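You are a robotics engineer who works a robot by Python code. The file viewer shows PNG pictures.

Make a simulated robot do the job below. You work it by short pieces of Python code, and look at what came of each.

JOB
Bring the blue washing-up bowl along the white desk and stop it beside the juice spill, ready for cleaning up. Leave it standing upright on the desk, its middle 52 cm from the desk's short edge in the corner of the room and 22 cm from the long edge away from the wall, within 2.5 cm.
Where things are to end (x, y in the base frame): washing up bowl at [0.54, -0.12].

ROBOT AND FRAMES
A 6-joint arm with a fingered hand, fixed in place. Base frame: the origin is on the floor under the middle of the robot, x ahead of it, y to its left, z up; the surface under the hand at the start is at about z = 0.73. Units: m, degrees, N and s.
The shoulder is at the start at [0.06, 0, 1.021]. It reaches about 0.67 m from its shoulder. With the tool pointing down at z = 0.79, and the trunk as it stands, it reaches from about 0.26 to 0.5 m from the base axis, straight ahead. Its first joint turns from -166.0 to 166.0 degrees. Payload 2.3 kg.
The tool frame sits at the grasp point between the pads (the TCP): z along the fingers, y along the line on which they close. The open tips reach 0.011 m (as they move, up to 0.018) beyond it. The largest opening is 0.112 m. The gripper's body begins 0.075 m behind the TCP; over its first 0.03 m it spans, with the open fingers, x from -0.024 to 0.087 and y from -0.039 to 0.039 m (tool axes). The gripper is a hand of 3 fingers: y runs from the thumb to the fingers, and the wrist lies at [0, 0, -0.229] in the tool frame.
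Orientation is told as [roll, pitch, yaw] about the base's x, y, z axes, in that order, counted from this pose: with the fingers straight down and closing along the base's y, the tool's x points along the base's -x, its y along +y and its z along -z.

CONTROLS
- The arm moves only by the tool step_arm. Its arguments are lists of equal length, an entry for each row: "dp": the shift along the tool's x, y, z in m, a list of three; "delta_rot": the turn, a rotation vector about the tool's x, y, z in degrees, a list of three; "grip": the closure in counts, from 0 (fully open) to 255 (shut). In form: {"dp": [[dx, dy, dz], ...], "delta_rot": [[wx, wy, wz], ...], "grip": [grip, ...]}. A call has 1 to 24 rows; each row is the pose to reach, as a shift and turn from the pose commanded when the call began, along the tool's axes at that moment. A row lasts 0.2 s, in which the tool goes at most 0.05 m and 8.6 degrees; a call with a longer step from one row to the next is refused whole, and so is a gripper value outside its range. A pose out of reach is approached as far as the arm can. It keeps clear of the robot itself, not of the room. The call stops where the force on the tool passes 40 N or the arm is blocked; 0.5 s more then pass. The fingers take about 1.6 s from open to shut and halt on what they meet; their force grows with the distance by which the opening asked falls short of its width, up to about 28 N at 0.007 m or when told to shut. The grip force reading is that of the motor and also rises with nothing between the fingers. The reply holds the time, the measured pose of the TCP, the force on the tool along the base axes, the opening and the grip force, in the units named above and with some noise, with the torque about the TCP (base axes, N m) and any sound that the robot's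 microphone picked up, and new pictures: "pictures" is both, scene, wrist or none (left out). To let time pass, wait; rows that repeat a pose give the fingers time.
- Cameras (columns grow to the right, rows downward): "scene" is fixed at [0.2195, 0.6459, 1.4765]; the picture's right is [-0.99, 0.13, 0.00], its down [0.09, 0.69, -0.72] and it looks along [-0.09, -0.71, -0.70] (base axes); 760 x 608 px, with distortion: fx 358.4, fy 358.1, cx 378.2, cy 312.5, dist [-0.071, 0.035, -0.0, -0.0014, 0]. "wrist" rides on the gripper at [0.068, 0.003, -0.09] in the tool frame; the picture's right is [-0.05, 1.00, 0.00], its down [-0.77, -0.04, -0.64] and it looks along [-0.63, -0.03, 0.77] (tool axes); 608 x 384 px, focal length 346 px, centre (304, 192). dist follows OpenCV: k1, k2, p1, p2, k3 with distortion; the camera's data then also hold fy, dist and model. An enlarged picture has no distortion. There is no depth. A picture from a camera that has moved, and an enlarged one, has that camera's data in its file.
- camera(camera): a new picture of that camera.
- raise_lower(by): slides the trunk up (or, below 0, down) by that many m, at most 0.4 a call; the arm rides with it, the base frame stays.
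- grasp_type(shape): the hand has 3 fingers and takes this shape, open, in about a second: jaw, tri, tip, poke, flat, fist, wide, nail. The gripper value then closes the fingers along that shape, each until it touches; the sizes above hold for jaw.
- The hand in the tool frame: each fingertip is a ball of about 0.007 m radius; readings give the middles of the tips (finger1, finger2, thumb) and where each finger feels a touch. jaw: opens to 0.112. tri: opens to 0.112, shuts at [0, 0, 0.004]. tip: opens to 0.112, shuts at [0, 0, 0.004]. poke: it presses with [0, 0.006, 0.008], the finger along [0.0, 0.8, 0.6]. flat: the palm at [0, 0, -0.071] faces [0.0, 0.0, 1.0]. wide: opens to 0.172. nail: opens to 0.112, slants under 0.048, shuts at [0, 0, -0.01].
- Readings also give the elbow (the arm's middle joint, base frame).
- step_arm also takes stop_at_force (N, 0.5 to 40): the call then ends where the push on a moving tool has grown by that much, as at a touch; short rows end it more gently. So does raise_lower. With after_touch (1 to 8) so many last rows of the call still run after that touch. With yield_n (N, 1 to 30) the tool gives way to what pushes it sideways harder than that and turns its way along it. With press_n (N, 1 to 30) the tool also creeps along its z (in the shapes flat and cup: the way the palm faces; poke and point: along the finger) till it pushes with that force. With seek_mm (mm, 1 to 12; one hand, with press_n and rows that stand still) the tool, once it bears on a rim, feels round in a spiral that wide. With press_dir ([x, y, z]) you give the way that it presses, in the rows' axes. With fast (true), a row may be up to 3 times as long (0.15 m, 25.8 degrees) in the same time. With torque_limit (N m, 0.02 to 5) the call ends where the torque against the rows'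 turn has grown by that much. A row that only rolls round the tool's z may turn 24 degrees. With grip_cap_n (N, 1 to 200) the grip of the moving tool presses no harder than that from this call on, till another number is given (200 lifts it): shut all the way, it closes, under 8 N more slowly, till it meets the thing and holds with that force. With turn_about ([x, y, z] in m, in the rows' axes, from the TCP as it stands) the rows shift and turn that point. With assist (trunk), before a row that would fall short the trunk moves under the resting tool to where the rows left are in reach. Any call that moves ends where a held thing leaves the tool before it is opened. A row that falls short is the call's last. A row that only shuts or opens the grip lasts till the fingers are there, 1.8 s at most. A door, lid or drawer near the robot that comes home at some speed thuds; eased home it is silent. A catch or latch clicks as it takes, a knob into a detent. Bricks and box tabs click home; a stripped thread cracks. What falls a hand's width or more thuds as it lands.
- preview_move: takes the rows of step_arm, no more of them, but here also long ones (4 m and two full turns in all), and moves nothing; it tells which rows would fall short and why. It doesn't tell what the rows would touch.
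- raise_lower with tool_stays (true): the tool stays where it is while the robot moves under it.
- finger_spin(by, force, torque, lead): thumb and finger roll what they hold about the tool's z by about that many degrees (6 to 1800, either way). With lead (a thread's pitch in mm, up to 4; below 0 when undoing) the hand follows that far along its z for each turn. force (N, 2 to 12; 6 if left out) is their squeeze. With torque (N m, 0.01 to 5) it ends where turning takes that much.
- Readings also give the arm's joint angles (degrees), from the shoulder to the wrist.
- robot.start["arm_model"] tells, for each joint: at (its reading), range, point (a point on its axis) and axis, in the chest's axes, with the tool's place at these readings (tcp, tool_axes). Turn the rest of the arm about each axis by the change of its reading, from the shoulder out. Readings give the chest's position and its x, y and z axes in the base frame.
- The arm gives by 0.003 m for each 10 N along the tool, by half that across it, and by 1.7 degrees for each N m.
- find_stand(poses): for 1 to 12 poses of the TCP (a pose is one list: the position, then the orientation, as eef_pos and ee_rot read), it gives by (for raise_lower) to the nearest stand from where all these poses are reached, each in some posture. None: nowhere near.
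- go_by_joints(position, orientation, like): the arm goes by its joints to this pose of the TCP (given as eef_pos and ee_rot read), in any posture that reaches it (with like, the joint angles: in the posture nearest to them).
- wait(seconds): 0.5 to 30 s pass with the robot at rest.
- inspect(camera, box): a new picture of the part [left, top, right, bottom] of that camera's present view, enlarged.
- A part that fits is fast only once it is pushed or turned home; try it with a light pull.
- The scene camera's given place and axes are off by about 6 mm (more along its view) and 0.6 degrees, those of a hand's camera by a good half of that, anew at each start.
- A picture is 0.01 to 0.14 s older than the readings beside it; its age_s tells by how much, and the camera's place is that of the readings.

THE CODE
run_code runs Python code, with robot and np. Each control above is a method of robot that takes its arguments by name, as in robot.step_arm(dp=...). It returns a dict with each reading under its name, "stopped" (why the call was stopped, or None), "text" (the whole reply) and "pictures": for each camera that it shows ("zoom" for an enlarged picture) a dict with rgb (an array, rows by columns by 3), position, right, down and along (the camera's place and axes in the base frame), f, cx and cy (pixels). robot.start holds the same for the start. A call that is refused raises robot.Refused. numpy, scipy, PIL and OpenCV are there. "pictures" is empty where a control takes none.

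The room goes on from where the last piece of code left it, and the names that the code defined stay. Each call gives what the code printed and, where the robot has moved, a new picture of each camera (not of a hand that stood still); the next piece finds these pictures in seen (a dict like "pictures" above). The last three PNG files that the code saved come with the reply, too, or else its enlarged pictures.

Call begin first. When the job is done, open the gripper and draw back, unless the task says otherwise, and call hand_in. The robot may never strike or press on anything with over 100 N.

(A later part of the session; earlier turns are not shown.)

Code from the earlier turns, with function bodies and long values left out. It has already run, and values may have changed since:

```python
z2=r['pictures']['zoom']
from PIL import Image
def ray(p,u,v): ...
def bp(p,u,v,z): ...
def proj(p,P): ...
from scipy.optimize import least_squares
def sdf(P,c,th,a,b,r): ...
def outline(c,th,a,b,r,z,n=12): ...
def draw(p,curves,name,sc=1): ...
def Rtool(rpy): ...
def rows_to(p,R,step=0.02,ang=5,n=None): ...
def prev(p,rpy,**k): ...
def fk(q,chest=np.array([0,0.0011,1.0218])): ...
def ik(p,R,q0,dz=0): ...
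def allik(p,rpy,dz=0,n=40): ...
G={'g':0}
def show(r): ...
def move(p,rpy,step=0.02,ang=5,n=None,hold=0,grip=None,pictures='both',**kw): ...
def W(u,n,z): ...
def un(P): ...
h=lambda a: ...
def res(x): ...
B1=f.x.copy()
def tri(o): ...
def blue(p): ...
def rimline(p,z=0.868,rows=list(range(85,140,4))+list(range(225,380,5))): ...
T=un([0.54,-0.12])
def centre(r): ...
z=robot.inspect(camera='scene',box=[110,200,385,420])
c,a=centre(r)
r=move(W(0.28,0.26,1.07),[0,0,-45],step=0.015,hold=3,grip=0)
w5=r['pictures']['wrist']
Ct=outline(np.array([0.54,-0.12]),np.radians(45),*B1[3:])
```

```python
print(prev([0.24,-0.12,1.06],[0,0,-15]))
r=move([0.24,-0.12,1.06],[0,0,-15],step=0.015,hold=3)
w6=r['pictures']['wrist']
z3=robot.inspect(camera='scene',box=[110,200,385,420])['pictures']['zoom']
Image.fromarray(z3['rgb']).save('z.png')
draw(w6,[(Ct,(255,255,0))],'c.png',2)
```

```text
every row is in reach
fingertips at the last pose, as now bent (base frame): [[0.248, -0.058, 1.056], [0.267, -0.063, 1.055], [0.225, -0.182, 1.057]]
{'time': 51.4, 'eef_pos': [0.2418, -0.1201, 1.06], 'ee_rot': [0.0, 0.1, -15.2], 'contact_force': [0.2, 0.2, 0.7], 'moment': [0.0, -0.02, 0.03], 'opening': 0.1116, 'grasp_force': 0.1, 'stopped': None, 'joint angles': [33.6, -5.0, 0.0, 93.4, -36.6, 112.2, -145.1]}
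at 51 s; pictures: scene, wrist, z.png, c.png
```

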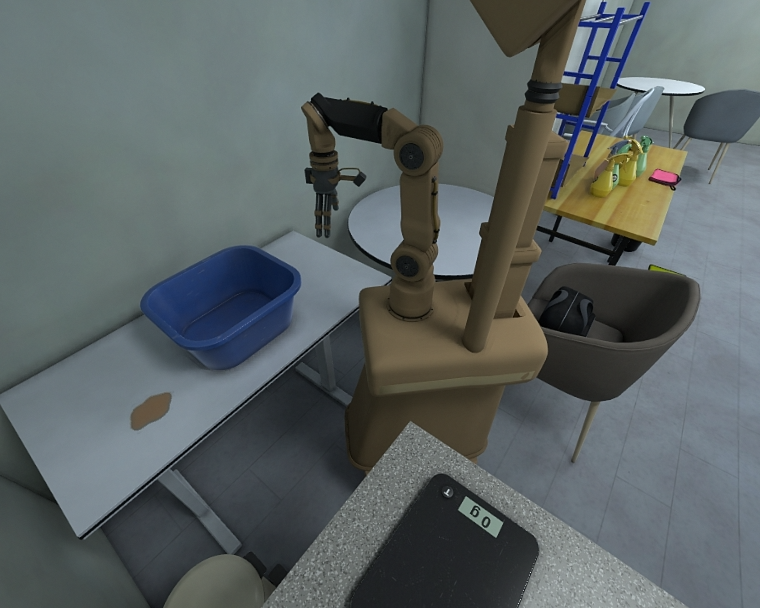

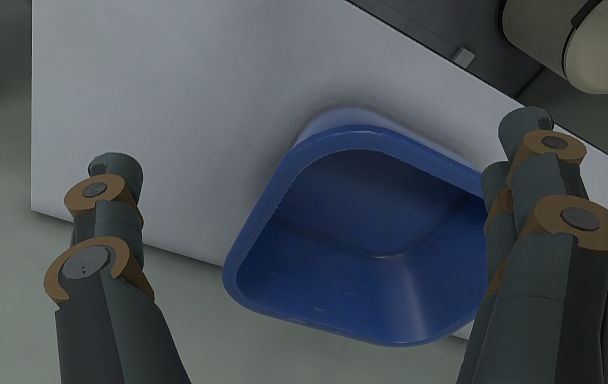

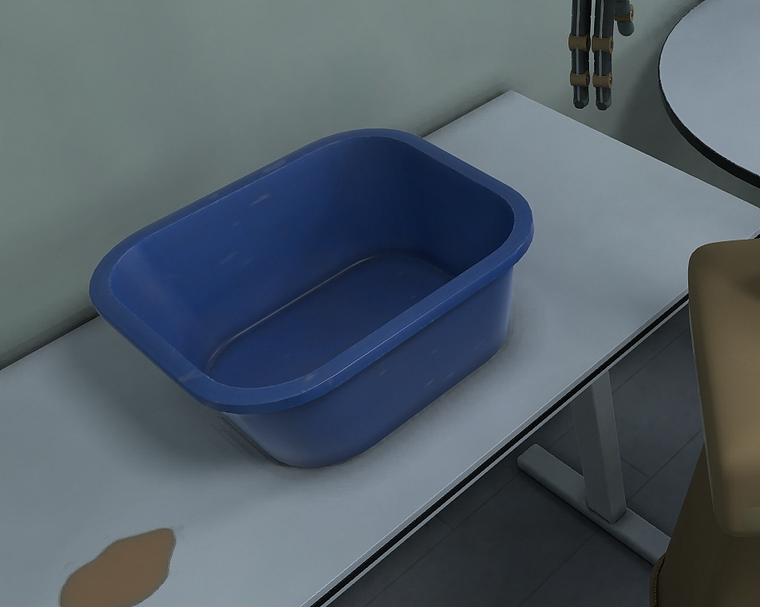

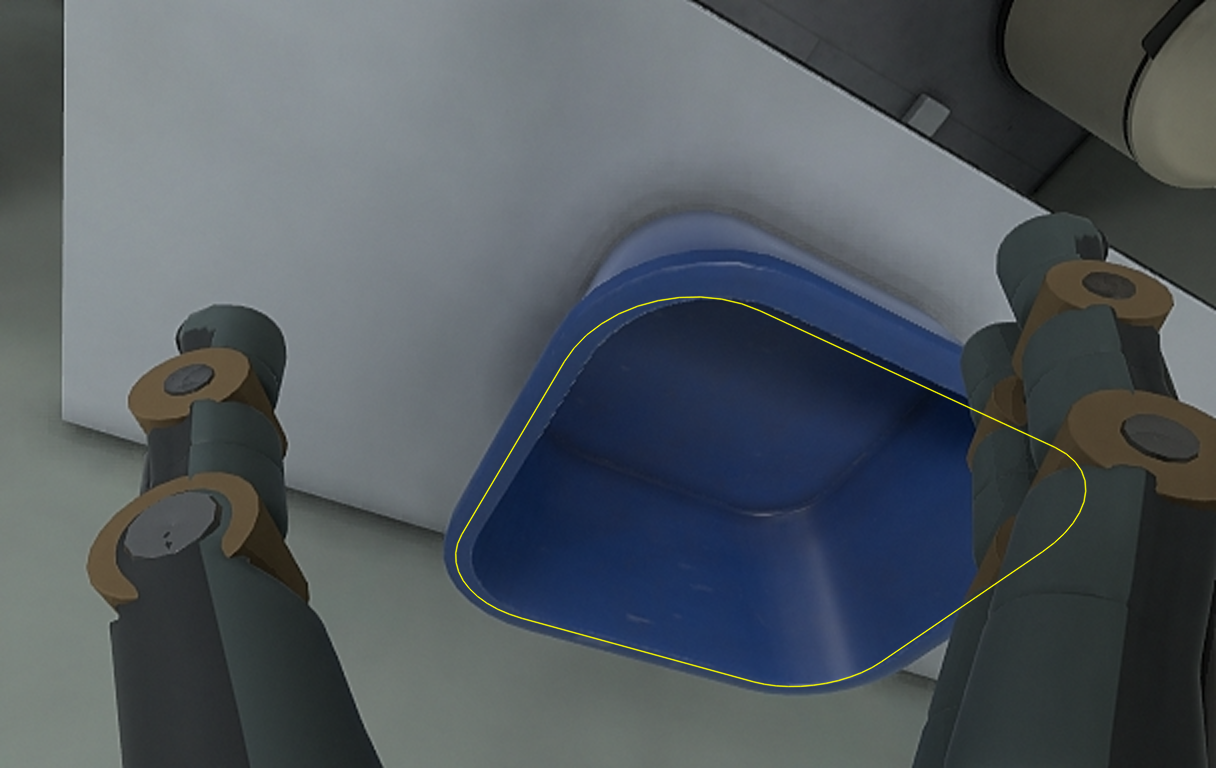

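```python
p5=h([(440,205),(600,194),(750,186),(880,179),(940,188),(985,216),(385,220),(348,250),(332,292),(338,335),(372,440),(405,530),(430,562),(480,582),(540,587),(800,579),(870,562),(910,532),(942,455)])
p6=h([(740,299),(690,299),(640,315),(600,348),(550,425),(500,505),(473,555),(482,590),(520,615),(640,650),(770,685),(830,683),(890,660),(800,323),(900,366),(960,393)])
def fit(obs,z=None):
    def res(x):
        P=np.array([bp(p,u,v,x[3] if z is None else z) for p,q in obs for u,v in q])
        return sdf(P,x[:2],x[2],*B1[3:6])
    f=least_squares(res,[0.54,-0.12,0.785,0.877]);return f.x,f.fun.std()
x,e=fit([(w5,p5),(w6,p6)]);print('wrist',x,np.degrees(x[2]),e,'off',np.linalg.norm(x[:2]-[0.54,-0.12]),un(x[:2]))
print('near edge',[un(bp(w6,*h(q),0.73)) for q in [(692,0),(1050,212),(1215,308)]])
pz=[(109,283),(116,260),(145,237),(210,200),(280,165),(340,140),(375,136),(410,147),(460,172),(500,194),(515,218),(508,240),(485,260),(420,302),(360,342),(310,373),(270,387),(235,386),(205,374),(160,337),(120,304)]
xs,e=fit([(z3,pz)]);print('scene',xs,np.degrees(xs[2]),e)
A=bp(z2,21,331,0.73)[:2];Bc=bp(z2,161,568,0.73)[:2];F=bp(z2,683,131,0.73)[:2]
dl=lambda P,a,b:abs((b-a)[0]*(P-a)[1]-(b-a)[1]*(P-a)[0])/np.linalg.norm(b-a)
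print('scene: from short edge',dl(xs[:2],A,Bc),'from long edge',dl(xs[:2],Bc,F))
print('wrist: from short edge',0.8241-un(x[:2])[0],'from long edge',un(x[:2])[1]-0.246)
```

```text
wrist [ 0.5435 -0.1147  0.7766  0.8767] 44.498176897835535 0.00275257074168194 off 0.006362347287349512 [0.3032 0.4655]
near edge [array([0.1299, 0.2434]), array([0.4015, 0.242 ]), array([0.5678, 0.2402])]
scene [ 0.5389 -0.1314  0.7675  0.8615] 43.976612568649585 0.002930403901039213
scene: from short edge 0.5235521259603816 from long edge 0.2352388143338639
wrist: from short edge 0.5208715035341915 from long edge 0.21946723477756575
at 51 s; pictures: none, as the robot has not moved
```

Request:
hand_in()

```text
Handed in.
```

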